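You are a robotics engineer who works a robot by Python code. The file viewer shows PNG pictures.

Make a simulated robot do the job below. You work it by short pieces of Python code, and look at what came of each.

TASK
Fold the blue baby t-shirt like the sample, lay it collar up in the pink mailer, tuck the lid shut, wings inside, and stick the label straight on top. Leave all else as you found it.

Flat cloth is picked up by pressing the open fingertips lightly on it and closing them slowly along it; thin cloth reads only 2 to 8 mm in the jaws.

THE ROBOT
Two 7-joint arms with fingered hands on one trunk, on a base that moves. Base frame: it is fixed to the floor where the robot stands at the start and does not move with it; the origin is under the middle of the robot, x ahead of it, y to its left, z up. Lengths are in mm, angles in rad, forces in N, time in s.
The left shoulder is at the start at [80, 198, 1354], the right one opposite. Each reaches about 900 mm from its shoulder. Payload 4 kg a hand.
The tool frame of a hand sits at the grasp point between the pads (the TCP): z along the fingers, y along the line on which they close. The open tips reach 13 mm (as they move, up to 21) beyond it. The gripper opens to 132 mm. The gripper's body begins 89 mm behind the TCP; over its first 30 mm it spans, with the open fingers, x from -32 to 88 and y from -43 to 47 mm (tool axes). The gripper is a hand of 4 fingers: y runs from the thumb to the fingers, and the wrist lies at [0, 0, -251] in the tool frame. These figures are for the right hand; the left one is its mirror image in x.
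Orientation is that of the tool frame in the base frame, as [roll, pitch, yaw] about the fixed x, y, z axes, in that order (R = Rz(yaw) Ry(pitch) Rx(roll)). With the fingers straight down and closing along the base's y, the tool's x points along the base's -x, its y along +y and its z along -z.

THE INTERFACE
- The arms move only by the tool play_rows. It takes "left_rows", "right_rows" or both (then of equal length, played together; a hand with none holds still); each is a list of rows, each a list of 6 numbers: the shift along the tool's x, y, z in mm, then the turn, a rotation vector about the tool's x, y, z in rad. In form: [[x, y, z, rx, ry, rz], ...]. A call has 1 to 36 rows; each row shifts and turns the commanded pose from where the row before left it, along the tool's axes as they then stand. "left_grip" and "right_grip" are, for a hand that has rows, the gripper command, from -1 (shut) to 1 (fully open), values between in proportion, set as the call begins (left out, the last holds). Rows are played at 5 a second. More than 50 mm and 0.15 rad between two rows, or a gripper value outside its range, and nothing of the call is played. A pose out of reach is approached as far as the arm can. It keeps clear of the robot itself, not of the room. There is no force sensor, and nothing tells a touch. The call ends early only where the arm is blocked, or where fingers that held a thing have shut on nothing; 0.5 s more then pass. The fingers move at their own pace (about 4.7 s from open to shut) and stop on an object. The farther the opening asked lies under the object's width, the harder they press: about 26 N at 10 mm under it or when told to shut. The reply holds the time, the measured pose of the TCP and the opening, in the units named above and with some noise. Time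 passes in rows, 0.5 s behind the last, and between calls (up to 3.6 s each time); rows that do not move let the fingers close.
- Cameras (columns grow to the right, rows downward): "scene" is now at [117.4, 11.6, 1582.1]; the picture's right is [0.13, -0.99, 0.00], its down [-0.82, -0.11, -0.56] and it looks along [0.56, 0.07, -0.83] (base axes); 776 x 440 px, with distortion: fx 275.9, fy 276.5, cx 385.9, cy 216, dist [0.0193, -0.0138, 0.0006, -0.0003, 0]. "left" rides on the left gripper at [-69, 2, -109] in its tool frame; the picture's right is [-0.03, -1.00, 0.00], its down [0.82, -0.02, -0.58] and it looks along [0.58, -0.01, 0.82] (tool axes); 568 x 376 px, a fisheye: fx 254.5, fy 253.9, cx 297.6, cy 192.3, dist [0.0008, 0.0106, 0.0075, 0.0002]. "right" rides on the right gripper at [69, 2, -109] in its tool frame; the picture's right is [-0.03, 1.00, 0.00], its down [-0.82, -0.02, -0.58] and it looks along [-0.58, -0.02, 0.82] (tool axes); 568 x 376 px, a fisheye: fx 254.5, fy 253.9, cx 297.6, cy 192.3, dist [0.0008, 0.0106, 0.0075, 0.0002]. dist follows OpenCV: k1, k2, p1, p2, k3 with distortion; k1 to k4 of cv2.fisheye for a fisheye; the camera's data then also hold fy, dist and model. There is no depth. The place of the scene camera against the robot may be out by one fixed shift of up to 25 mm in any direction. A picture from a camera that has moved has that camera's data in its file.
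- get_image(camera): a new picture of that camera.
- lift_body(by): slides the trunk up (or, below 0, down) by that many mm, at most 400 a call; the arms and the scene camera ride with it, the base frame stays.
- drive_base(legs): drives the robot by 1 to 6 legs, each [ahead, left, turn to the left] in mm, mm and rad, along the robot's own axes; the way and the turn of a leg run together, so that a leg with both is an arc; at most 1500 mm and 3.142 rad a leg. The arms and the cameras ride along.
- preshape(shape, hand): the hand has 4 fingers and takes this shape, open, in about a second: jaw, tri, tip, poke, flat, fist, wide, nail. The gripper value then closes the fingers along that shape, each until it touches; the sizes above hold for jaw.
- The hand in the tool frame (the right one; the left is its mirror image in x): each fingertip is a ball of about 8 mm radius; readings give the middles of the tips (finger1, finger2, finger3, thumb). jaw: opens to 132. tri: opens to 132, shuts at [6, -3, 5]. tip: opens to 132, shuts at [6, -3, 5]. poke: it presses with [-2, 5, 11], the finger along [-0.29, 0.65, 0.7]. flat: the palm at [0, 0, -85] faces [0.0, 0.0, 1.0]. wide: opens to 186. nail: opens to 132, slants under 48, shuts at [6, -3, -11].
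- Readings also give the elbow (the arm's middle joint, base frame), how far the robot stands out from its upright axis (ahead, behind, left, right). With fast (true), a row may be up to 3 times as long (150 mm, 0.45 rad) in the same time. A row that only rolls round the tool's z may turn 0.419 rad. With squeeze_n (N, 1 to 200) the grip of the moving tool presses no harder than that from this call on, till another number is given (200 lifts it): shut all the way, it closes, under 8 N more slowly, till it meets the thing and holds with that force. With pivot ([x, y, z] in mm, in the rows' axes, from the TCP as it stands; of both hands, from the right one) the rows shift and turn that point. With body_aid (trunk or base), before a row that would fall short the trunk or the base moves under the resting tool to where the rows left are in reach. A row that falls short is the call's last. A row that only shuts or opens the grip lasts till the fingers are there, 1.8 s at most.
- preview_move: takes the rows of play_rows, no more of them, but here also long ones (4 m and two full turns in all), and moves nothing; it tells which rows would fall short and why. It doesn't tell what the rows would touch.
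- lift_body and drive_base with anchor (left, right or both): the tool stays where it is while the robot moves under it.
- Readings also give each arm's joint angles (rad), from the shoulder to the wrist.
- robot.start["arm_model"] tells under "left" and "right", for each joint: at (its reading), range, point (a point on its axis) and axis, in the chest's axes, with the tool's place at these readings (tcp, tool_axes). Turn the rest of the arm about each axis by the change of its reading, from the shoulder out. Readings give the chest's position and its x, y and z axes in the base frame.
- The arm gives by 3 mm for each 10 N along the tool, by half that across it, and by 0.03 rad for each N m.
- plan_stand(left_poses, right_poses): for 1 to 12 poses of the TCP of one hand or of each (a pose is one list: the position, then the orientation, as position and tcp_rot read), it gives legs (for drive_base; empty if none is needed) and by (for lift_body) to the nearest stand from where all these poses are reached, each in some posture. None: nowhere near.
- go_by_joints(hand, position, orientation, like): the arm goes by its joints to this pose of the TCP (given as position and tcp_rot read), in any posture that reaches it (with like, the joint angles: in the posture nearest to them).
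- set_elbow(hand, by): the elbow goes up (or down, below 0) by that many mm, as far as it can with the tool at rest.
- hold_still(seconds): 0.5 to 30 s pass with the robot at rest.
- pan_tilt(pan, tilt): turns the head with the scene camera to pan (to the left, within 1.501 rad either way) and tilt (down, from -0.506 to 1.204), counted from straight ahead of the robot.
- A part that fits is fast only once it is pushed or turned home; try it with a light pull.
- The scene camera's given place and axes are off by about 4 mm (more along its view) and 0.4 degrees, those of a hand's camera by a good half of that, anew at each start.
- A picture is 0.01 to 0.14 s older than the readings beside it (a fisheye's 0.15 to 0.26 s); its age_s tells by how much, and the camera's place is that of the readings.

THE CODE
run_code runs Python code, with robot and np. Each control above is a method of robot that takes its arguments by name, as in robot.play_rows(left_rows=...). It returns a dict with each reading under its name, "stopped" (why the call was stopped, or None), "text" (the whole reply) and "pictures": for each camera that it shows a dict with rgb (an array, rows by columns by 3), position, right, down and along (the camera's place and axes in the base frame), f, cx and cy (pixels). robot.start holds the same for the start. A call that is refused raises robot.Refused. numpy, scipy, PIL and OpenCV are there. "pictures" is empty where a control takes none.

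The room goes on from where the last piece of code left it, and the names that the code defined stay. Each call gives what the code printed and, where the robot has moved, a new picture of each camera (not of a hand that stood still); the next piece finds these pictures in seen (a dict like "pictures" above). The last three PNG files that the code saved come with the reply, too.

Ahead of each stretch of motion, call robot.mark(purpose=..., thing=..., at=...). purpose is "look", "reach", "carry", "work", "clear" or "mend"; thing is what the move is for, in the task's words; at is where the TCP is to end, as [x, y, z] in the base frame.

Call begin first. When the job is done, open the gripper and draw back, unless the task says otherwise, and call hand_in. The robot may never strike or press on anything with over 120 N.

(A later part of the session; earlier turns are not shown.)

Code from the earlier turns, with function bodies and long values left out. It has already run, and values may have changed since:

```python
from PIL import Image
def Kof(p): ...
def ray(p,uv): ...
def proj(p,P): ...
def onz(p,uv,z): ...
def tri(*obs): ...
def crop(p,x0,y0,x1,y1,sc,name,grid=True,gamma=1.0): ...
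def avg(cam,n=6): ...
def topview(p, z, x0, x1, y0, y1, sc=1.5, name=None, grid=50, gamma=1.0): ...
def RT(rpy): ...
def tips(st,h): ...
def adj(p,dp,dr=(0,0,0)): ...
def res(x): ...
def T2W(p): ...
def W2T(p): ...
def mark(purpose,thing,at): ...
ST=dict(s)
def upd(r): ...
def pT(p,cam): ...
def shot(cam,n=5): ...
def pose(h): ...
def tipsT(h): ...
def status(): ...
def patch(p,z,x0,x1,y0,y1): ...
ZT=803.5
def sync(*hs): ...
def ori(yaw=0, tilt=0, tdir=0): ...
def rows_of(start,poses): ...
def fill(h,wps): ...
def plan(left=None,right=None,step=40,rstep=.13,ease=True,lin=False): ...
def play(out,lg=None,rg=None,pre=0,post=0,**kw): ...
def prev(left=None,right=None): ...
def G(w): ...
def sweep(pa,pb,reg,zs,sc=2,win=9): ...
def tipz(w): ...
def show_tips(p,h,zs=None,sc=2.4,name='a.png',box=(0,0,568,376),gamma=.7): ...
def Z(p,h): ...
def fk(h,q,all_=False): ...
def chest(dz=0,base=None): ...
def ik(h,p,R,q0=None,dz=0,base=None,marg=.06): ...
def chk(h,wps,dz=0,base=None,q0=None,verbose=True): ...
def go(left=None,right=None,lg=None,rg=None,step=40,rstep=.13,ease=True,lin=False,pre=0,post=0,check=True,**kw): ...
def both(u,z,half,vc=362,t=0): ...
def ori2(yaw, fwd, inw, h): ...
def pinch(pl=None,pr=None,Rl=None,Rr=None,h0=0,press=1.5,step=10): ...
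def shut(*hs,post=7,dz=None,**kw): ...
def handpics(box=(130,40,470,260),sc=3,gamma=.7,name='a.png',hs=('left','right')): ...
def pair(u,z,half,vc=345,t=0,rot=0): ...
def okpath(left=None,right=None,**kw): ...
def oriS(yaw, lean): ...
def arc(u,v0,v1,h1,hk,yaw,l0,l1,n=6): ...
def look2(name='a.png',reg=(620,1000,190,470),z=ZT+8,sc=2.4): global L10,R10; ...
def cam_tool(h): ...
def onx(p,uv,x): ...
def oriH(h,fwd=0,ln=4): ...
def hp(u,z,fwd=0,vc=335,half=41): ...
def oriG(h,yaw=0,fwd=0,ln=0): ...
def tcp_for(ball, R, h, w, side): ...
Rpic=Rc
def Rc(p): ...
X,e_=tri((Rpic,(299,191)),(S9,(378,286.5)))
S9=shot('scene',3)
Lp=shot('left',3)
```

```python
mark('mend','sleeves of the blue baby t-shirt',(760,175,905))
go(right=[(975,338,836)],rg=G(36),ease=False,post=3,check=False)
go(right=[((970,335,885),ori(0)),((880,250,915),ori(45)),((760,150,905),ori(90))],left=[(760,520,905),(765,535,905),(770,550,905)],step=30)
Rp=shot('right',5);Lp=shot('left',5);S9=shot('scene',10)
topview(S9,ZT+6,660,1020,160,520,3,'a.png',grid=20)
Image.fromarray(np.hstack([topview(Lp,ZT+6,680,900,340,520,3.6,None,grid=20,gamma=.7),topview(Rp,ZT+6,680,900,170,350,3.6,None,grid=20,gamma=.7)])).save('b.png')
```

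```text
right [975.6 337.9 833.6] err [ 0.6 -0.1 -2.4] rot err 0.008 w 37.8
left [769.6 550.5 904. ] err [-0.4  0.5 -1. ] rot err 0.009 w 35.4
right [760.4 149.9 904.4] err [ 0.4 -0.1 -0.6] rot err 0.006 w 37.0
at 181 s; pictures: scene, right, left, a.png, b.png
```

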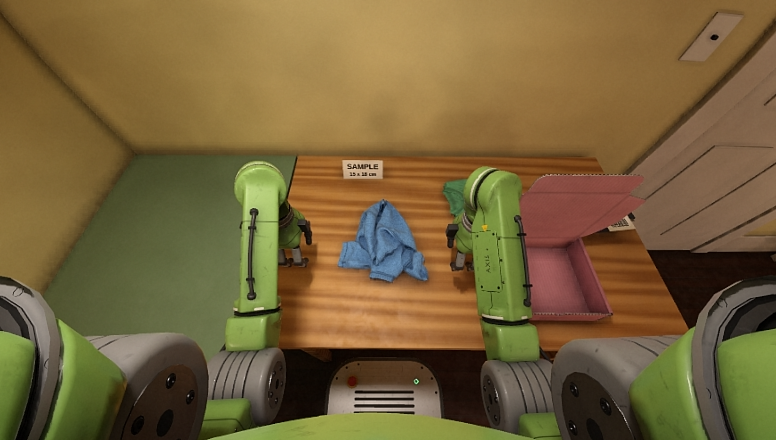

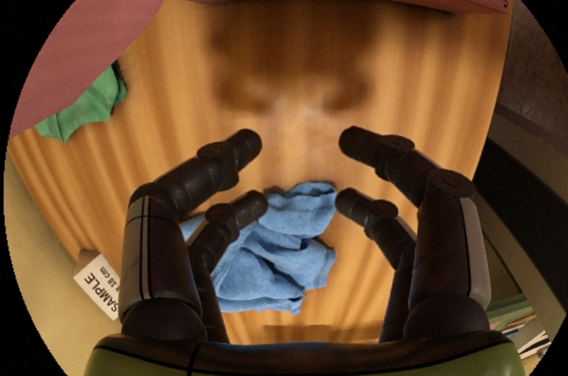

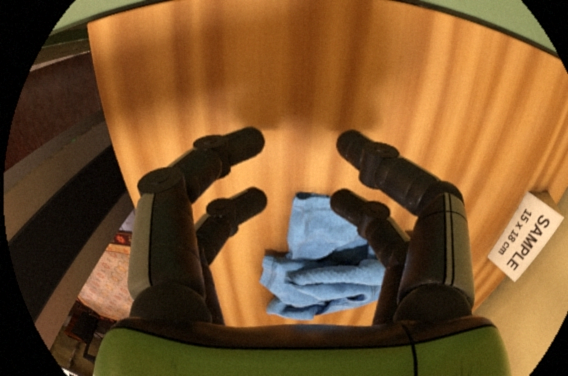

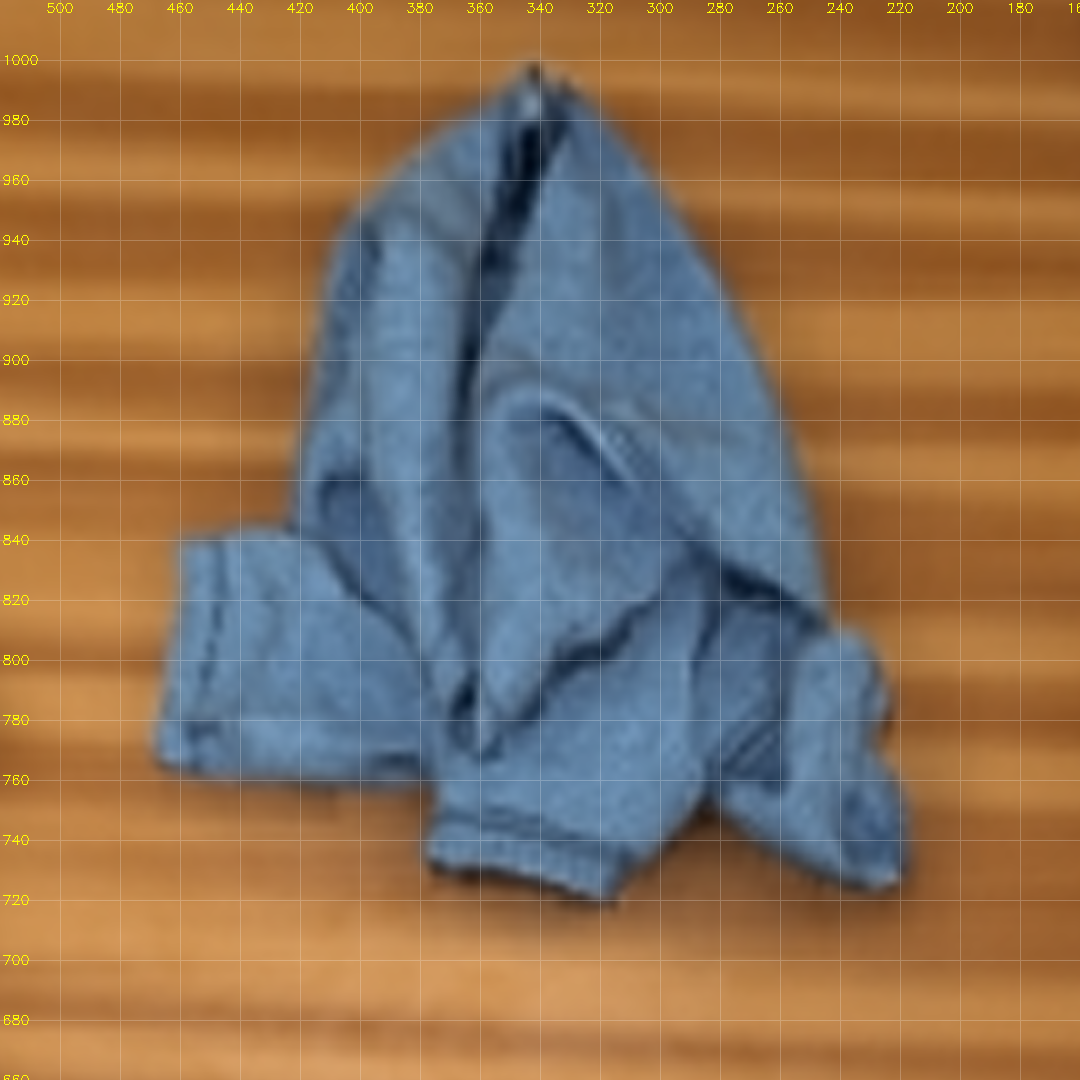

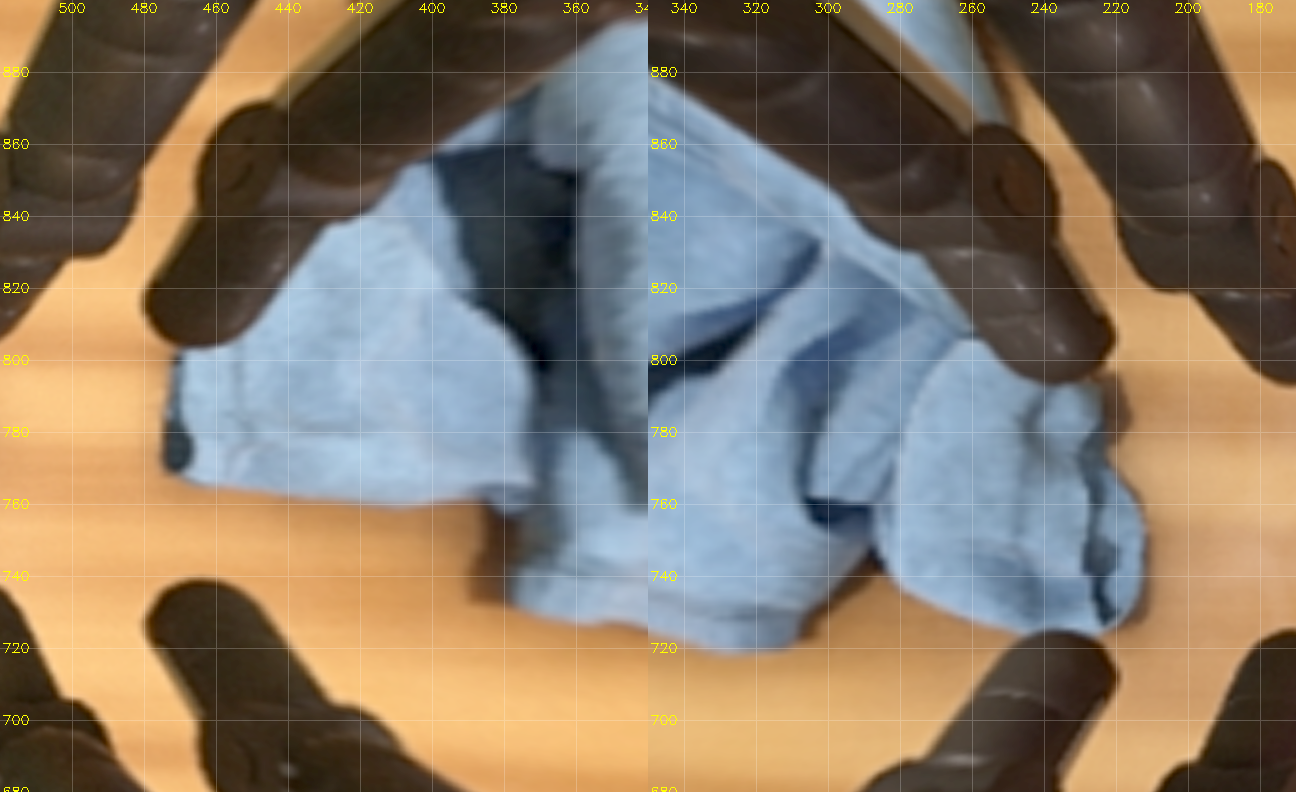

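```python
nR=np.array([.96,-.28,0]); gR=np.array([729,246,0])+nR*15; gL=np.array([777,440,0.])
mark('mend','sleeves of the blue baby t-shirt',Z(gR,0))
go(left=[(Z(gL,42),ori(-270))],right=[((750,205,895),ori(82)),(Z(gR,48),ori(74))],step=25)
Rp=shot('right',4);Lp=shot('left',4)
show_tips(Rp,'right',box=(170,30,450,260),sc=3.4,name='a.png');show_tips(Lp,'left',box=(170,30,450,260),sc=3.4,name='b.png')
```

```text
left [776.5 440.3 858. ] err [-0.5  0.3 -0.5] rot err 0.008 w 35.4
right [743.6 242.2 863.5] err [ 0.2  0.4 -1. ] rot err 0.009 w 37.0
at 183 s; pictures: scene, right, left, a.png, b.png
```

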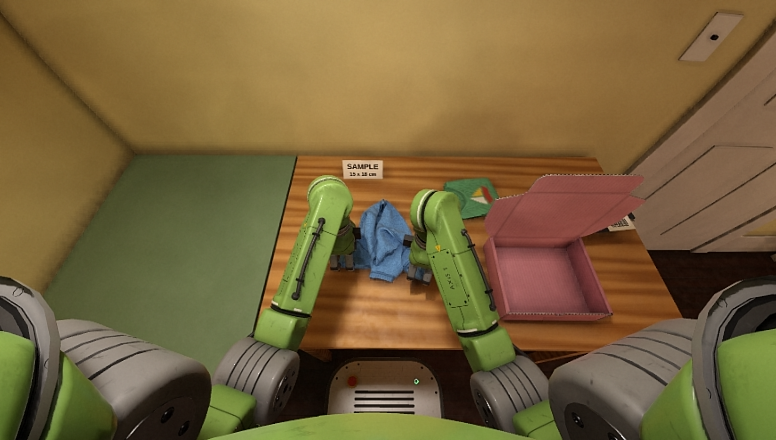

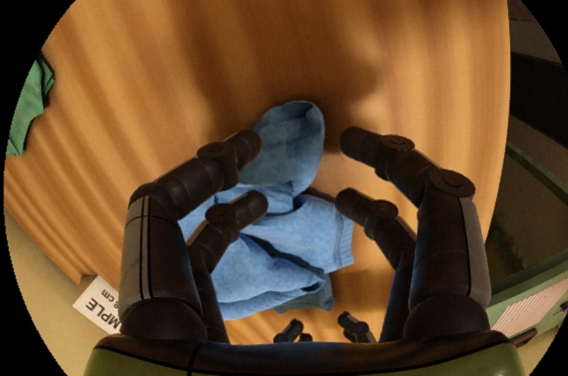

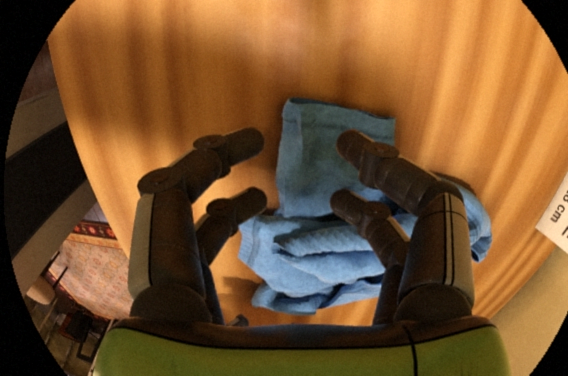

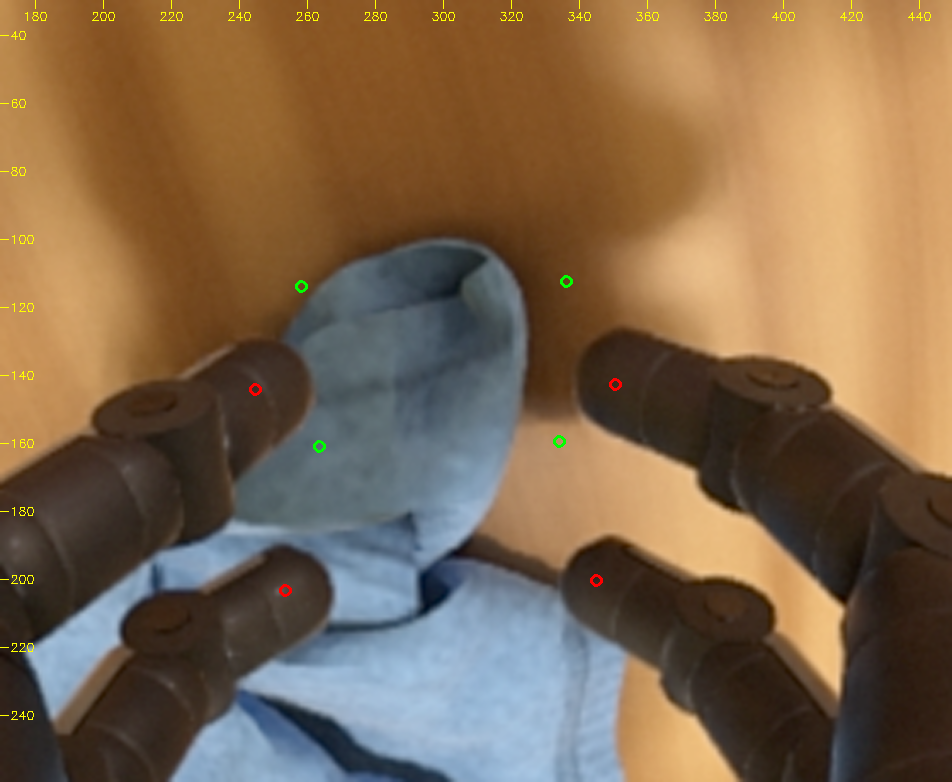

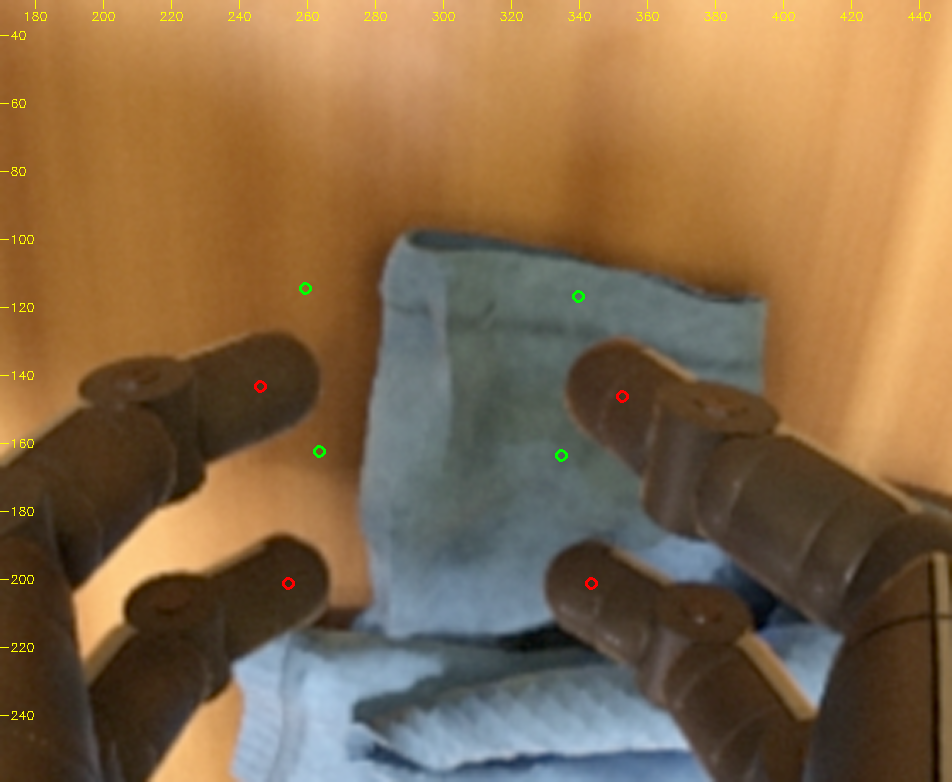

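```python
gL=np.array([772,439,0.]); gR2=gR-nR*3+np.array([-.28,-.96,0])*2
go(left=[Z(gL,10),Z(gL,-2)],right=[Z(gR2,10),Z(gR2,-1.5)],step=13)
go(left=[Z(gL+[9,0,0],-2)],right=[Z(gR2+nR*9,-1.5)],lg=-1,rg=-1,step=1.6,ease=False,post=4,check=False)
for h in('left','right'): print(ST[h+'_fingertips'])
handpics()
for u,z,t in((900,1130,30),(960,1125,28),(930,1080,22)):
    chk('left',[((u,500,z),oriH('left',t,0))]);chk('right',[((u,175,z),oriH('right',t,0))])
```

```text
left [771.6 439.1 815.5] err [-0.4  0.1  1. ] rot err 0.006 w 35.6
right [740.9 240.7 815.5] err [ 0.9 -0.1  0.5] rot err 0.003 w 37.0
left [780.6 439.2 815.8] err [-0.4  0.2  1.3] rot err 0.006 w 0.0
right [749.2 237.9 816.2] err [ 0.6 -0.3  1.2] rot err 0.004 w 0.0
[[-17.6, 6.3, 5.6], [18.4, 8.7, 5.8], [18.4, -8.4, 6.2], [-19.9, -10.3, 6.0]]
[[18.3, 2.5, 5.7], [-18.1, 4.2, 5.9], [-17.9, -11.4, 5.3], [18.2, -4.3, 4.9]]
left [ 900.  500. 1130.] err 0 0.00 [-0.11, -0.34, 1.58, 1.24, 0.98, -2.57, -2.03]
right [ 900.  175. 1130.] err 0 0.00 [-0.1, -0.34, 1.58, 1.25, 2.04, 2.57, -0.97]
left [ 960.  500. 1125.] err 0 0.00 [-0.09, -0.03, 1.41, 1.04, 0.94, -2.5, -2.09]
right [ 960.  175. 1125.] err 0 0.00 [-0.09, -0.03, 1.42, 1.03, 2.12, 2.49, -0.92]
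left [ 930.  500. 1080.] err 0 0.00 [-0.09, -0.15, 1.44, 1.05, 0.99, -2.55, -2.05]
right [ 930.  175. 1080.] err 0 0.00 [-0.09, -0.16, 1.44, 1.05, 2.09, 2.54, -0.95]
at 187 s; pictures: scene, right, left, a.png
```

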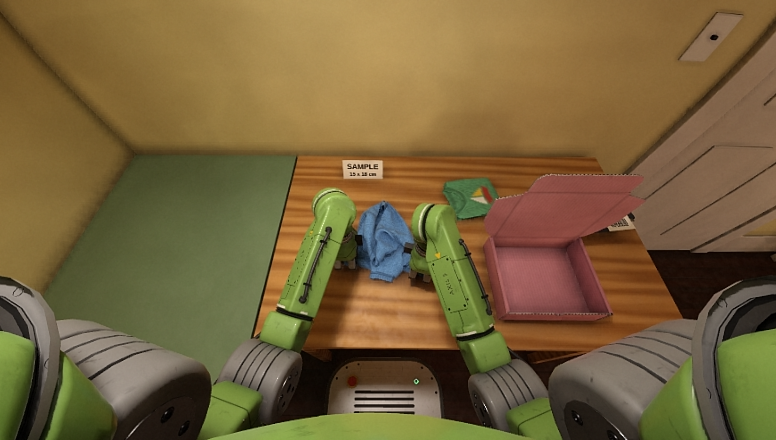

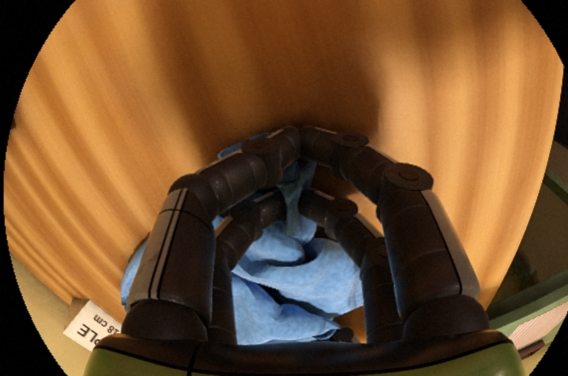

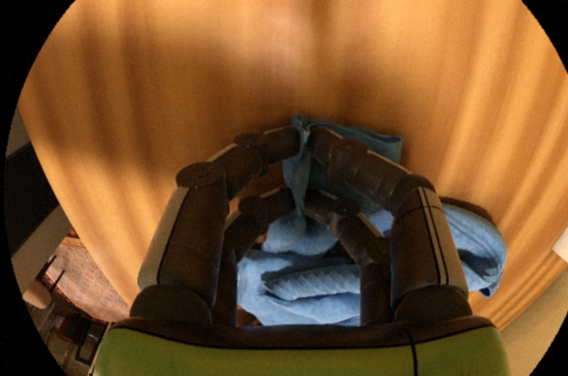

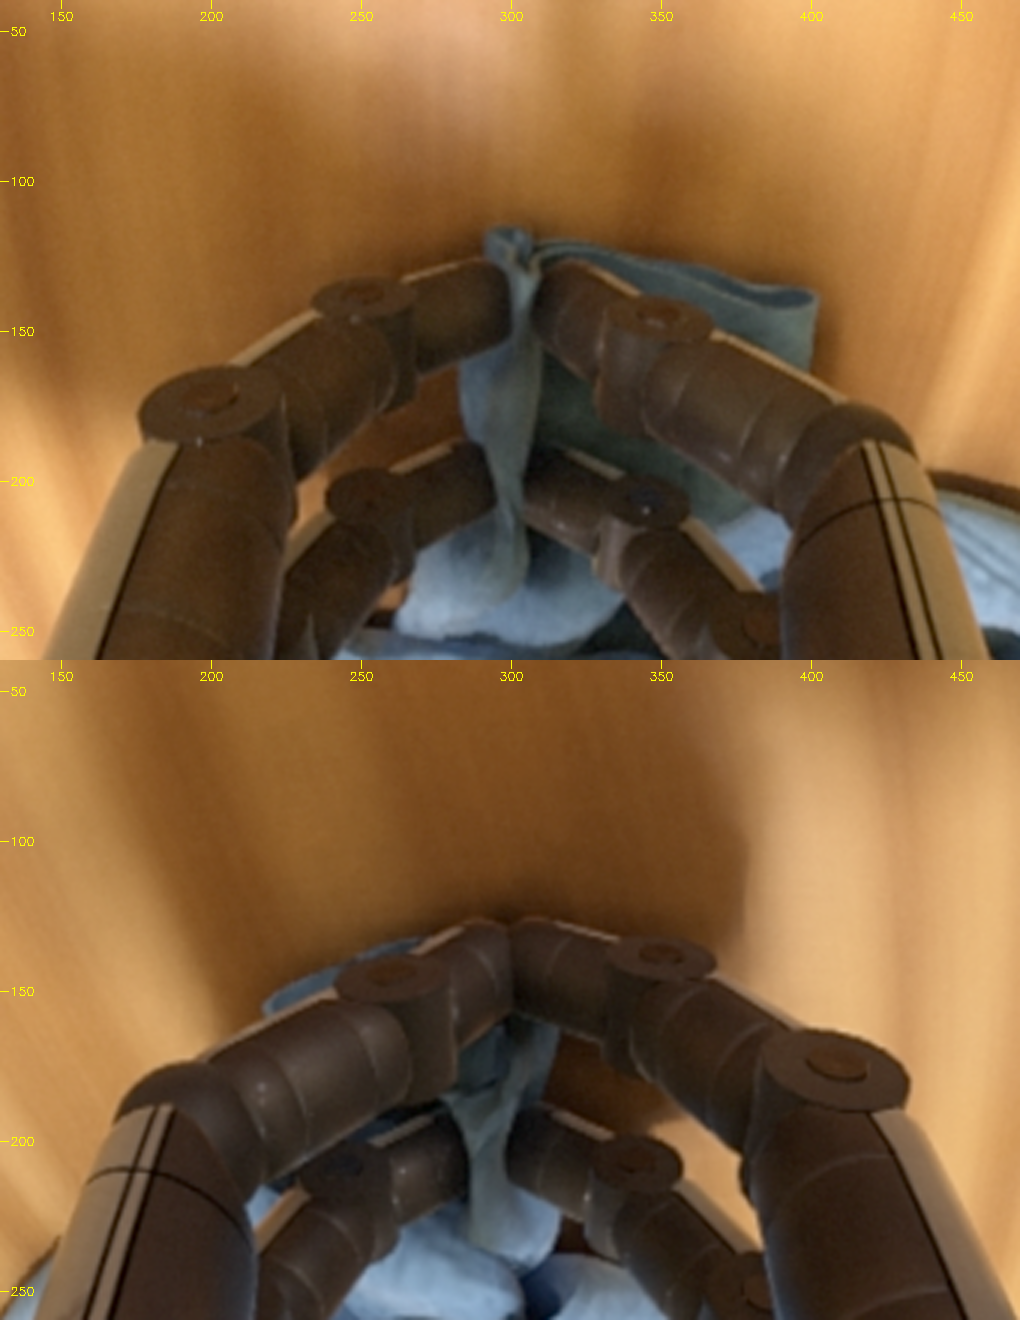

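```python
def hq(u,z,half,fwd=0,vc=358): return ((np.array([u,vc+half,z]),oriH('left',fwd,0)),(np.array([u,vc-half,z]),oriH('right',fwd,0)))
W=[((np.array([780,455,865]),ori(-270)),(np.array([765,235,865]),ori(82))),hq(830,970,140,10),hq(900,1080,152,24),hq(945,1145,158,32)]
mark('mend','blue baby t-shirt',W[-1][1][0])
go(left=[w[0] for w in W],right=[w[1] for w in W],step=26)
for h in('left','right'): print(ST[h+'_fingertips'])
S9=shot('scene',2);crop(S9,280,70,490,240,6,'a.png',gamma=.8)
```

```text
left [ 946.3  518.3 1143.9] err [ 1.3  2.3 -1.1] rot err 0.008 w 0.0
right [ 946.1  200.4 1143.4] err [ 1.1  0.4 -1.6] rot err 0.010 w 0.0
[[-17.6, 6.3, 5.6], [18.5, 6.9, 6.4], [18.4, -8.4, 6.2], [-19.9, -10.3, 6.0]]
[[17.7, 3.4, 4.7], [-17.7, 3.1, 5.3], [-17.9, -11.4, 5.3], [18.4, -4.8, 5.1]]
at 191 s; pictures: scene, right, left, a.png
```

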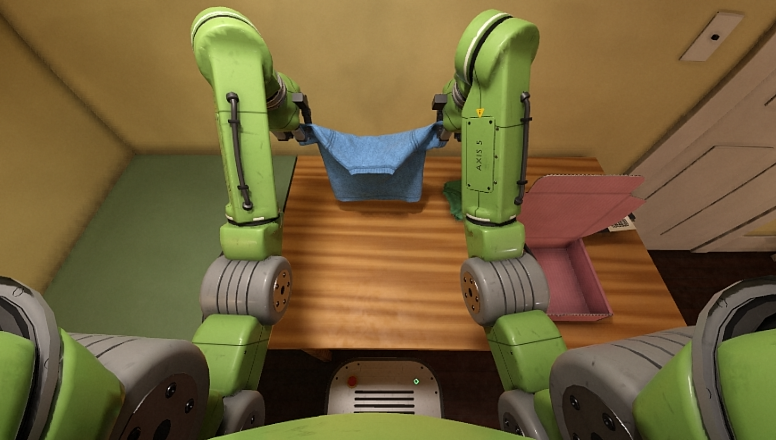

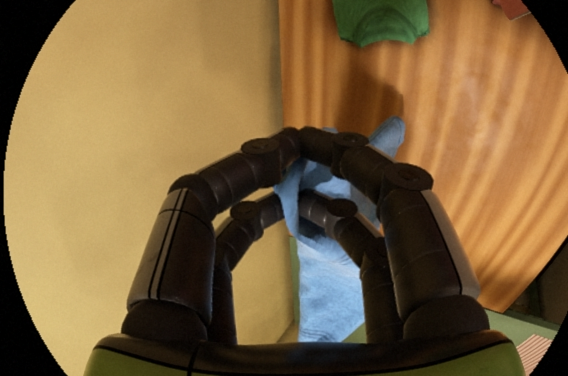

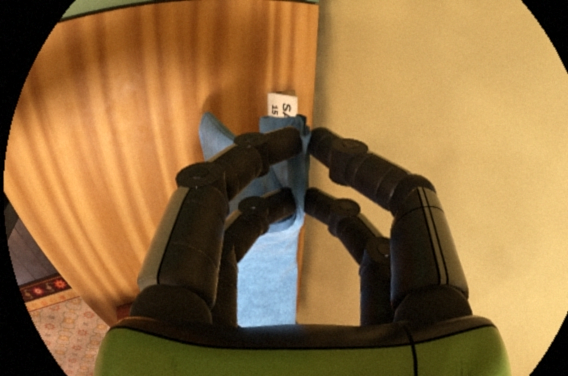

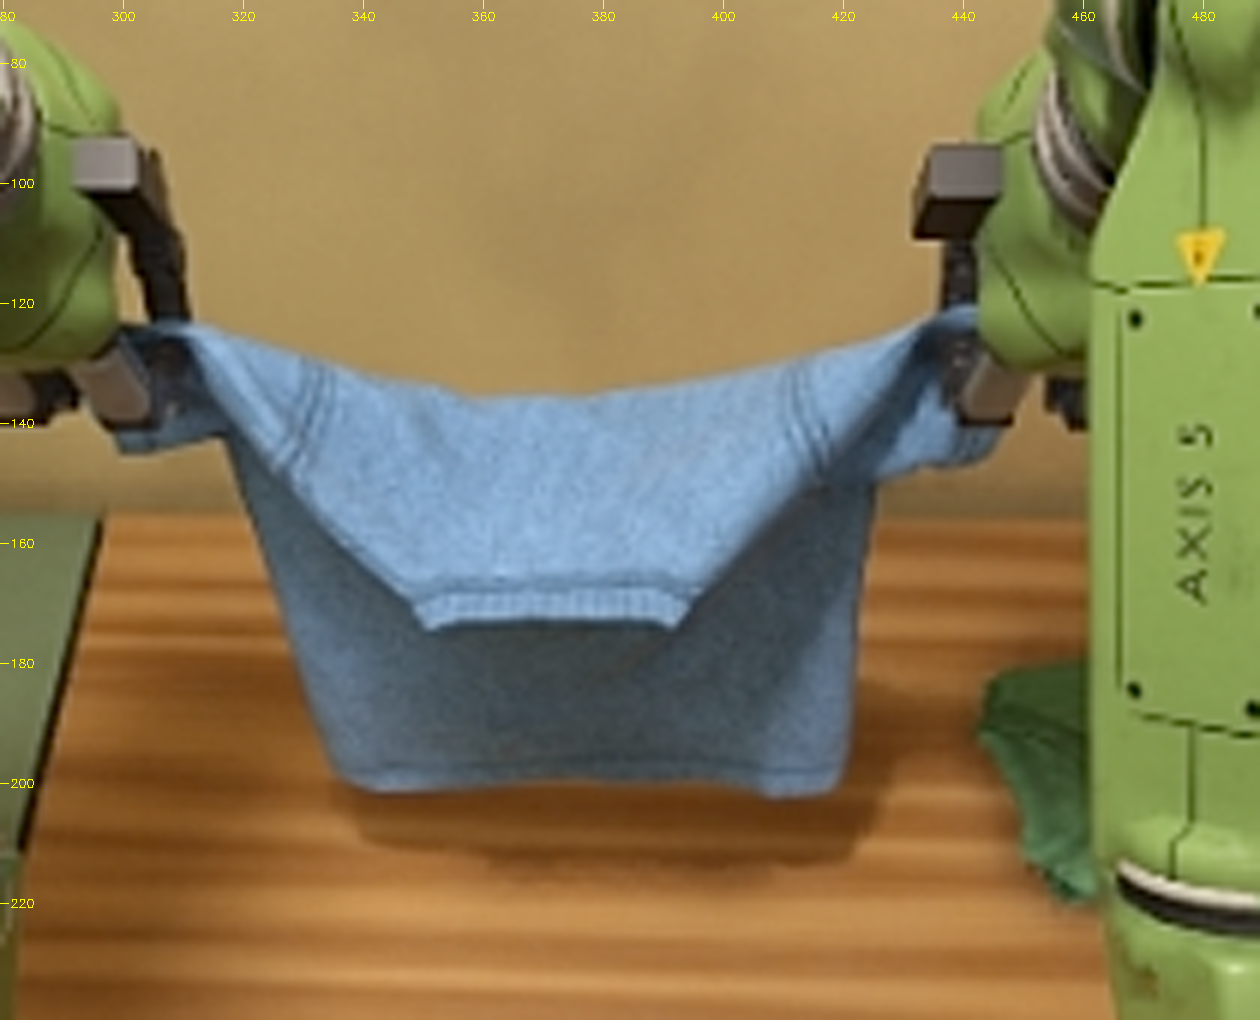

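```python
a,b=hq(955,1130,171,31,vc=362)
go(left=[a],right=[b],step=6)
for h in('left','right'): print(ST[h+'_fingertips'])
S9=shot('scene',2);crop(S9,280,70,490,240,6,'a.png',gamma=.8)
```

```text
left [ 955.9  534.4 1128.5] err [ 0.9  1.4 -1.5] rot err 0.006 w 0.0
right [ 956.5  191.4 1128.1] err [ 1.5  0.4 -1.9] rot err 0.007 w 0.0
[[-17.8, 4.7, 6.2], [18.5, 6.9, 6.4], [18.4, -8.4, 6.2], [-19.9, -10.3, 6.0]]
[[17.7, 3.4, 4.7], [-17.3, 3.8, 6.6], [-17.9, -11.4, 5.3], [18.4, -4.8, 5.1]]
at 197 s; pictures: scene, right, left, a.png
```

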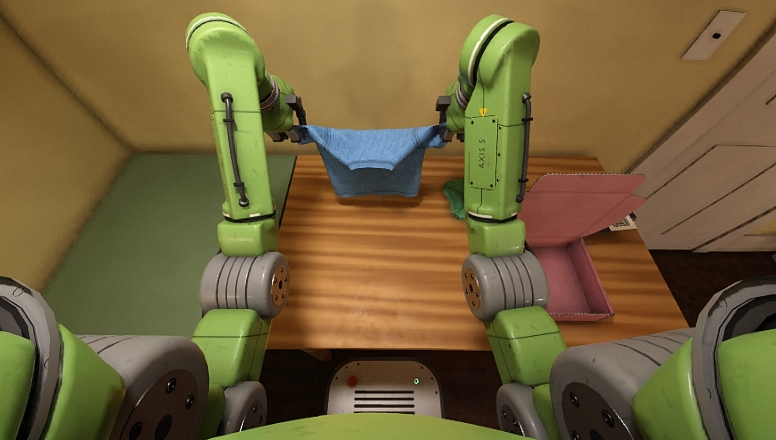

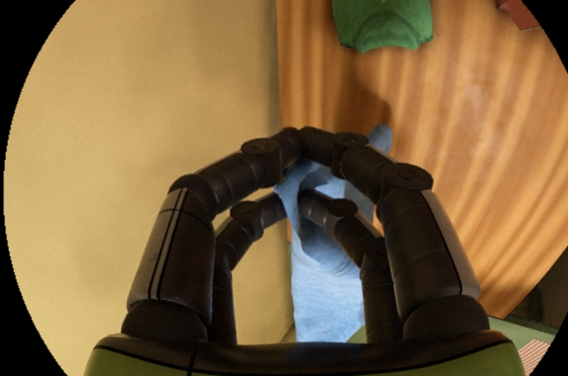

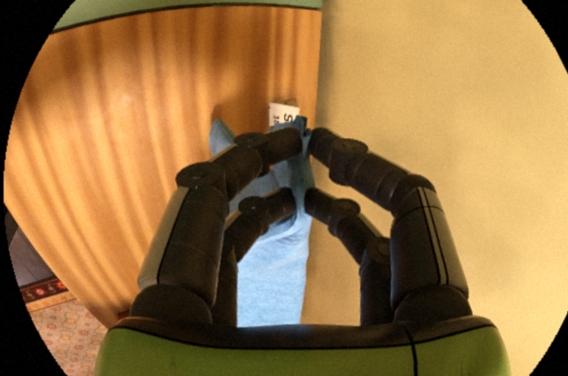

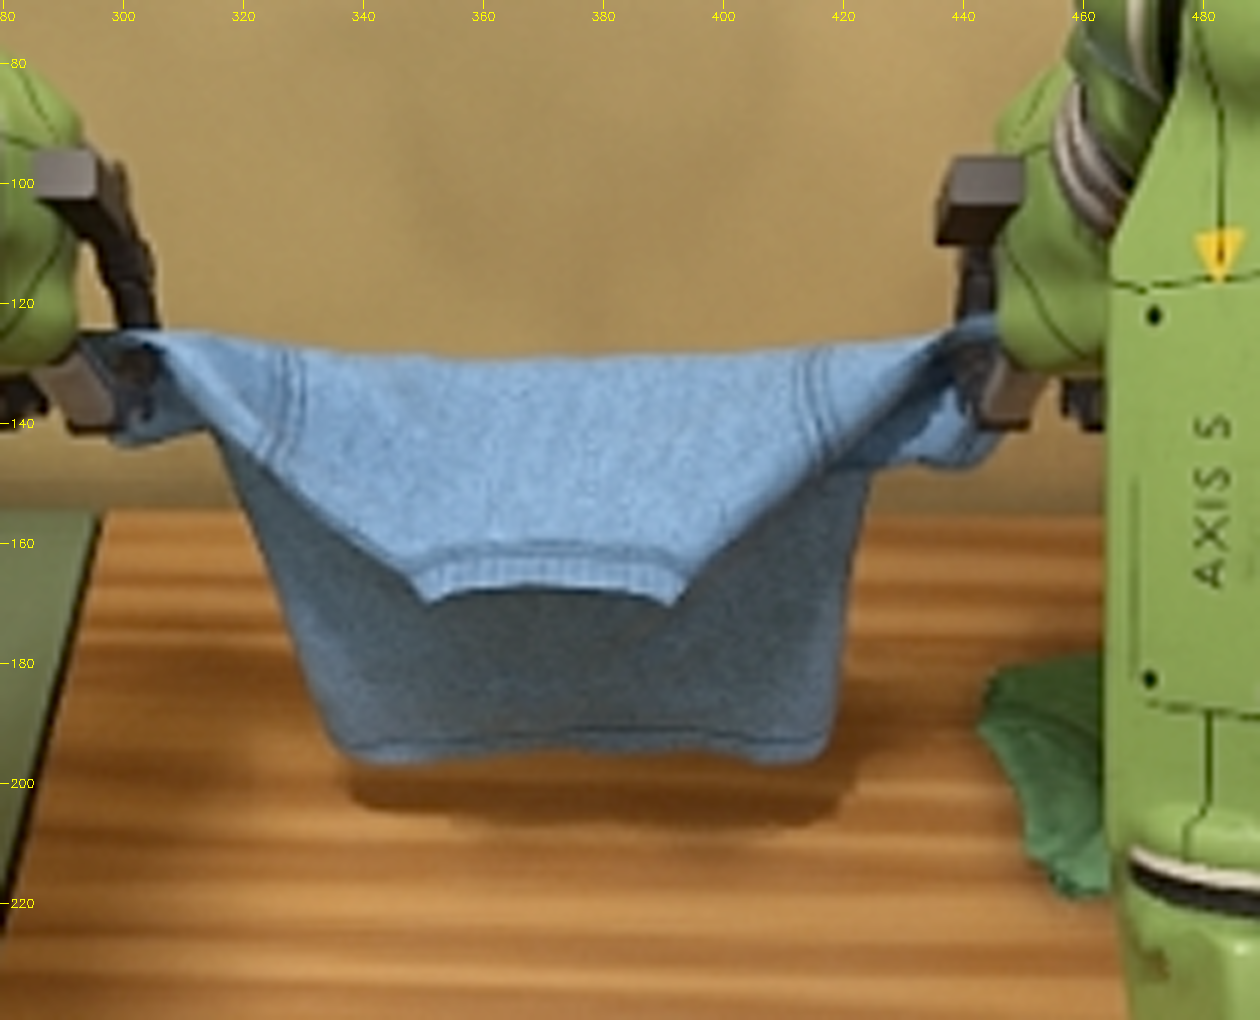

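```python
W=[hq(900,1085,171,24,vc=362),hq(850,1040,171,17,vc=362),hq(720,935,170,4,vc=358),hq(625,908,170,-3,vc=352),hq(572,895,170,-6,vc=350),hq(566,850,170,-6,vc=350),hq(572,821,170,-4,vc=350)]
ok,t=okpath([w[0] for w in W],[w[1] for w in W],step=26);print(t[:500])
if ok:
    mark('mend','blue baby t-shirt',W[-1][1][0])
    go(left=[w[0] for w in W],right=[w[1] for w in W],step=26)
    S9=shot('scene',4);crop(S9,270,220,500,400,5.5,'a.png',gamma=.8)
```

```text
every row is in reach
left fingertips at the last pose, as now bent (base frame): [[618.0, 477.0, 816.0], [613.0, 441.0, 816.0], [627.0, 440.0, 815.0], [633.0, 477.0, 815.0]]
right fingertips at the last pose, as now bent (base frame): [[581.0, 103.0, 816.0], [585.0, 139.0, 814.0], [601.0, 137.0, 814.0], [590.0, 102.0, 815.0]]
left [570.4 520.1 821.8] err [-1.6  0.1  0.8] rot err 0.007 w 0.0
right [572.6 180.3 820.5] err [ 0.6  0.3 -0.5] rot err 0.010 w 0.0
at 206 s; pictures: scene, right, left, a.png
```

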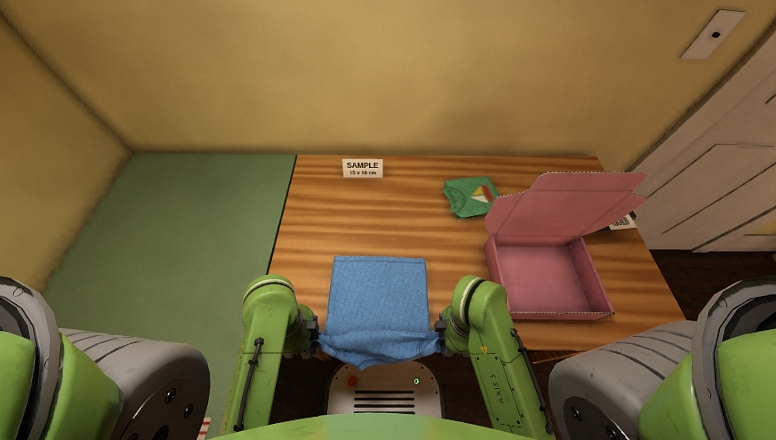

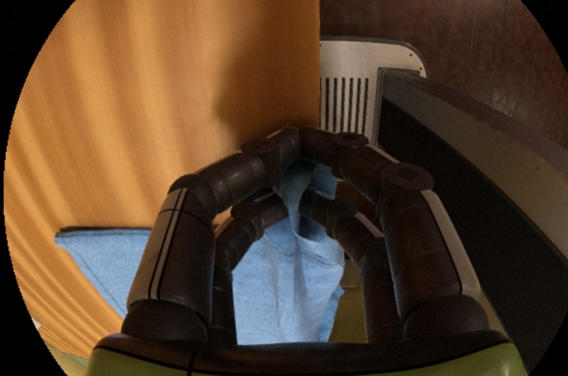

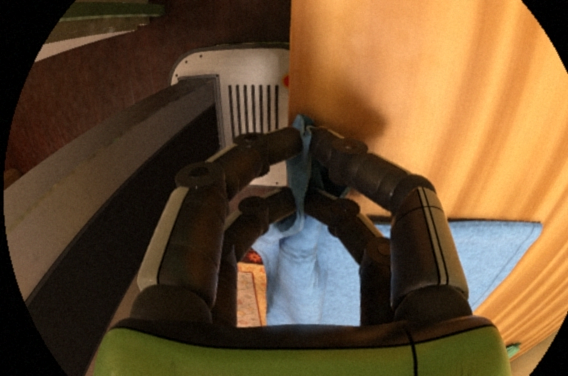

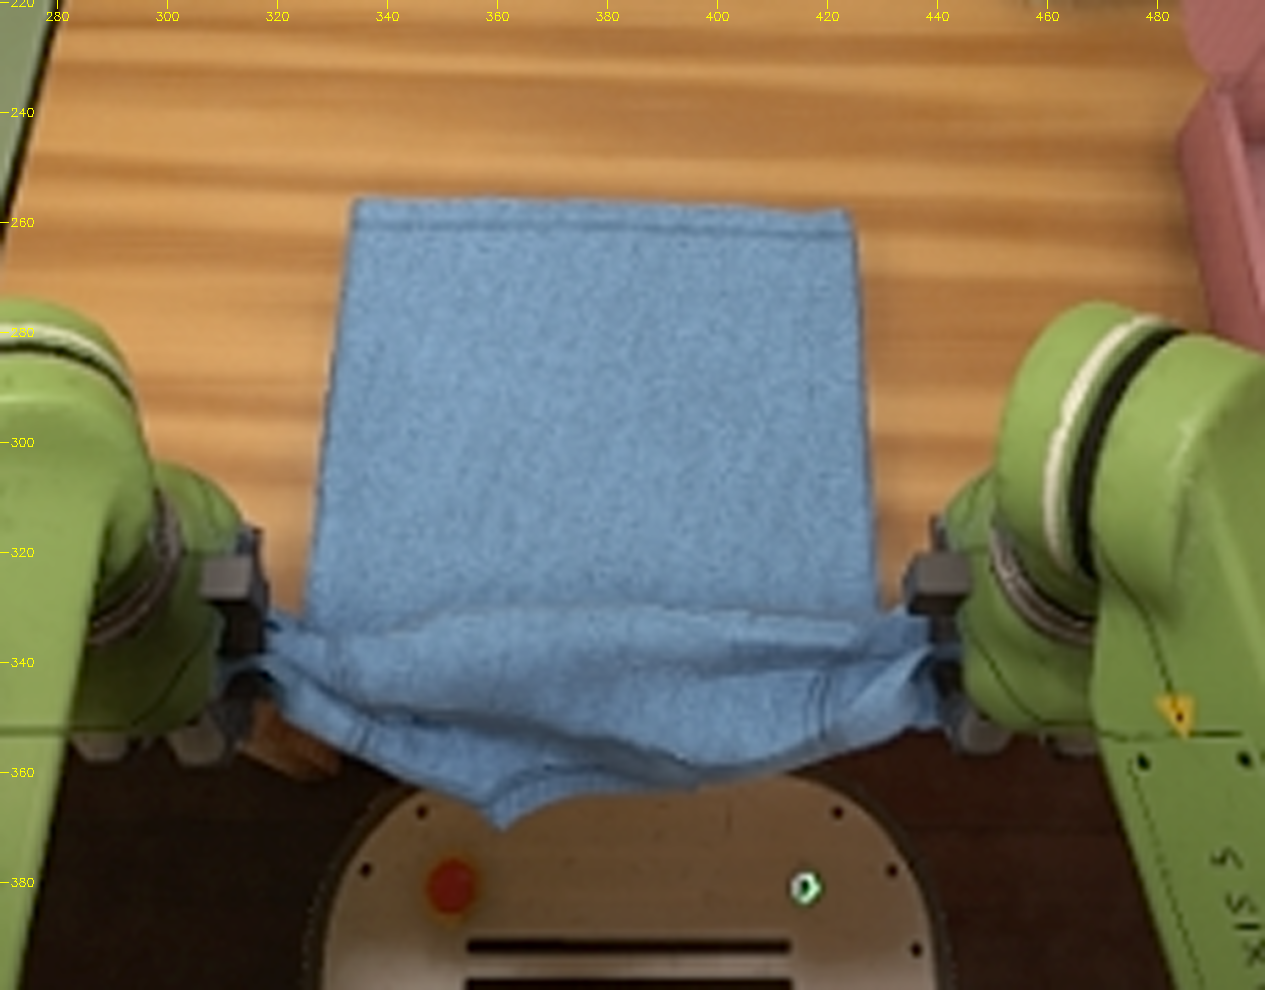

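```python
print(onz(S9,[(334,255.5),(424,258)],ZT+2))
hc=onz(S9,[(334,255.5),(424,258)],ZT+2)
mark('mend','blue baby t-shirt',(hc[1][0]-28,hc[1][1]+28,815))
a,b=hq(574,823,170,-2,vc=350)
go(left=[a],right=[b],lg=G(26),rg=G(26),ease=False,post=3,check=False)
pl=hc[0]+[-30,-27,0]; pr_=hc[1]+[-30,27,0]
a,b=hq(580,875,170,0,vc=350)
go(left=[a,((680,485,885),ori(-270)),Z(pl,28)],right=[b,((680,215,885),ori(90)),Z(pr_,28)],step=26)
Rp=shot('right',3);Lp=shot('left',3);S9=shot('scene',4)
crop(S9,290,230,480,390,6,'c.png',gamma=.8)
show_tips(Rp,'right',box=(170,30,450,260),sc=2.4,name='a.png');show_tips(Lp,'left',box=(170,30,450,260),sc=2.4,name='b.png')
```

```text
[[794.9 480.2 805.5]
 [787.2 223.5 805.5]]
left [572.8 520.  823.7] err [-1.2  0.   0.7] rot err 0.007 w 26.7
right [574.3 179.9 822.7] err [ 0.3 -0.1 -0.3] rot err 0.010 w 26.2
left [764.9 453.7 844. ] err [ 0.   0.5 -0.5] rot err 0.005 w 26.7
right [757.8 250.2 843.1] err [ 0.6 -0.3 -1.4] rot err 0.009 w 26.2
at 211 s; pictures: scene, right, left, c.png, a.png, b.png
```

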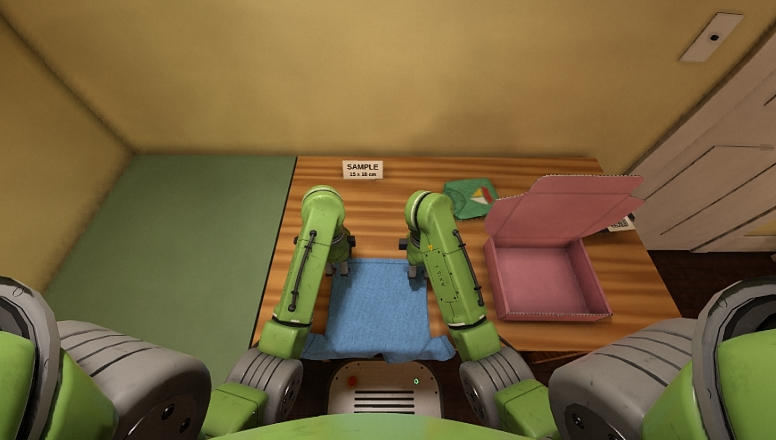

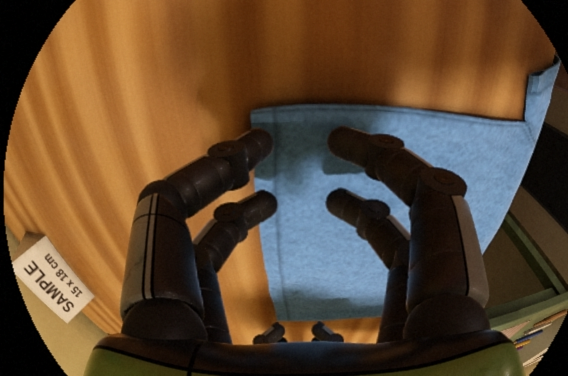

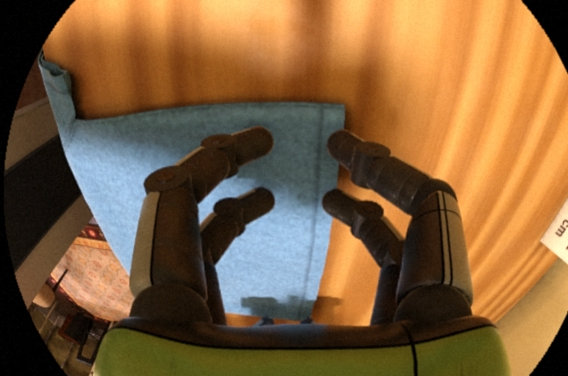

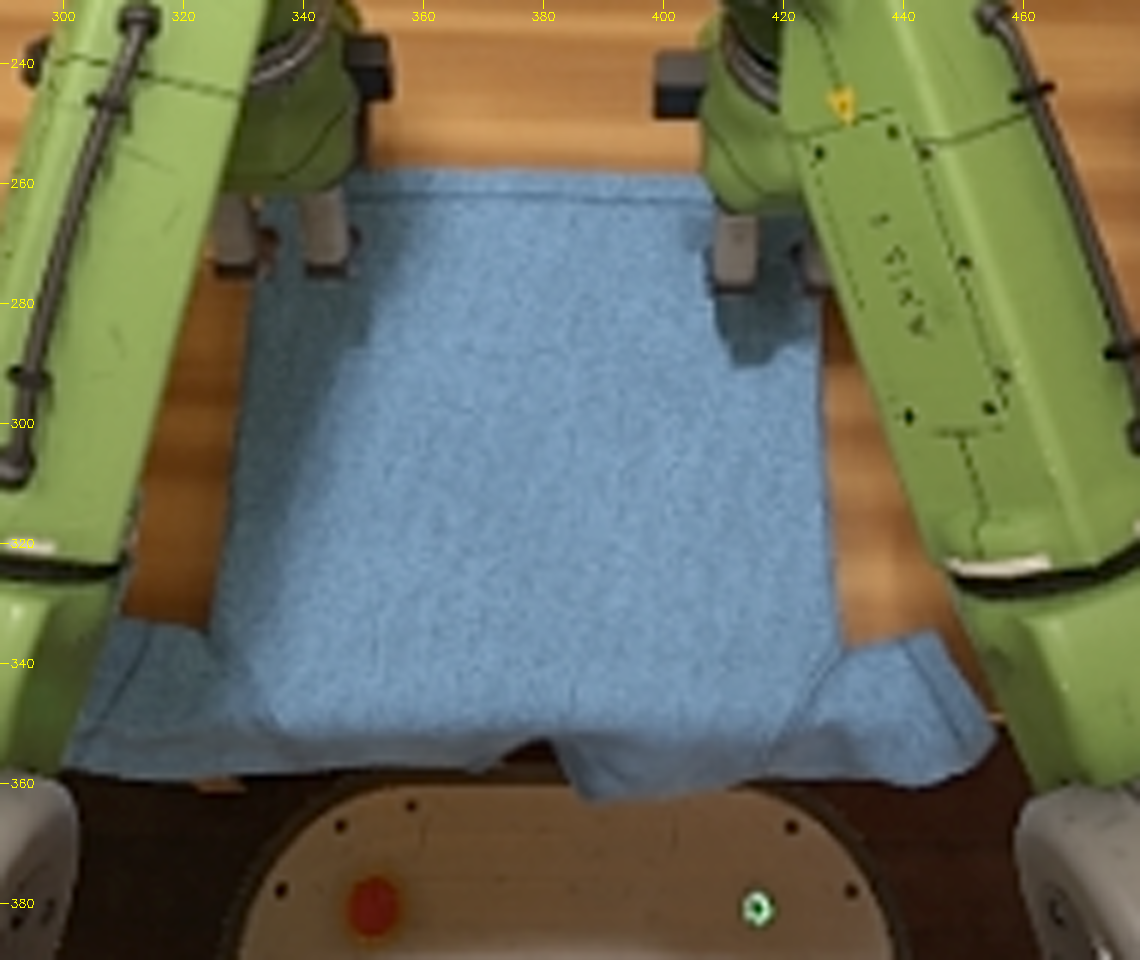

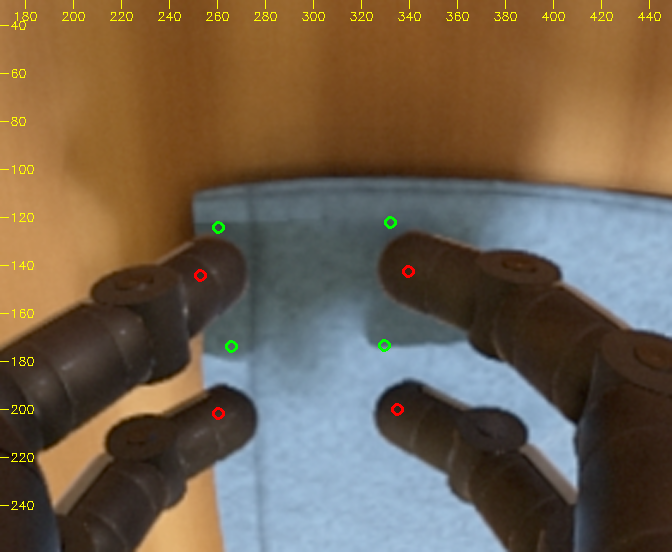

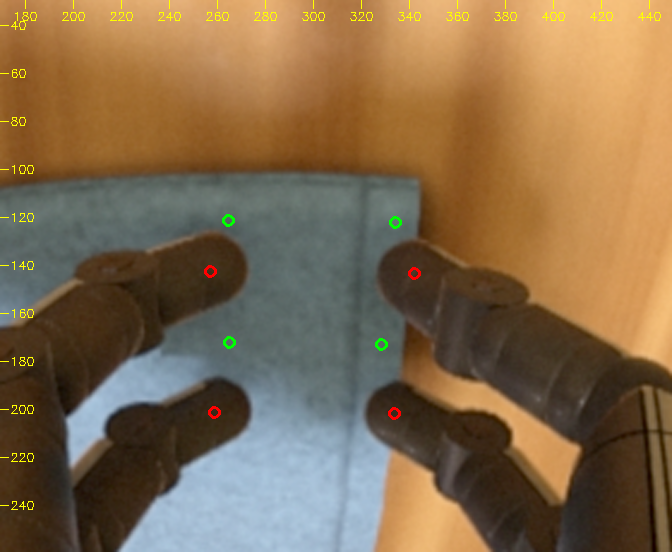

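```python
mark('mend','blue baby t-shirt',(922,240,815))
go(left=[Z(pl,6),Z(pl,-2.5)],right=[Z(pr_,6),Z(pr_,-2)],step=12)
go(left=[Z(pl+[158,-11,0],-2.5)],right=[Z(pr_+[164,-11,0],-2)],step=14)
Rp=shot('right',3);Lp=shot('left',3);S9=shot('scene',6)
topview(S9,ZT+3,540,1000,110,570,2.4,'a.png',grid=20)
```

```text
left [764.8 453.7 815.4] err [-0.1  0.5  1.4] rot err 0.004 w 26.7
right [758.1 250.7 815.3] err [1.  0.1 0.8] rot err 0.008 w 26.7
left [922.5 442.7 815.3] err [-0.4  0.5  1.3] rot err 0.004 w 27.3
right [921.8 240.1 815.5] err [0.6 0.6 1. ] rot err 0.008 w 27.0
at 216 s; pictures: scene, right, left, a.png
```

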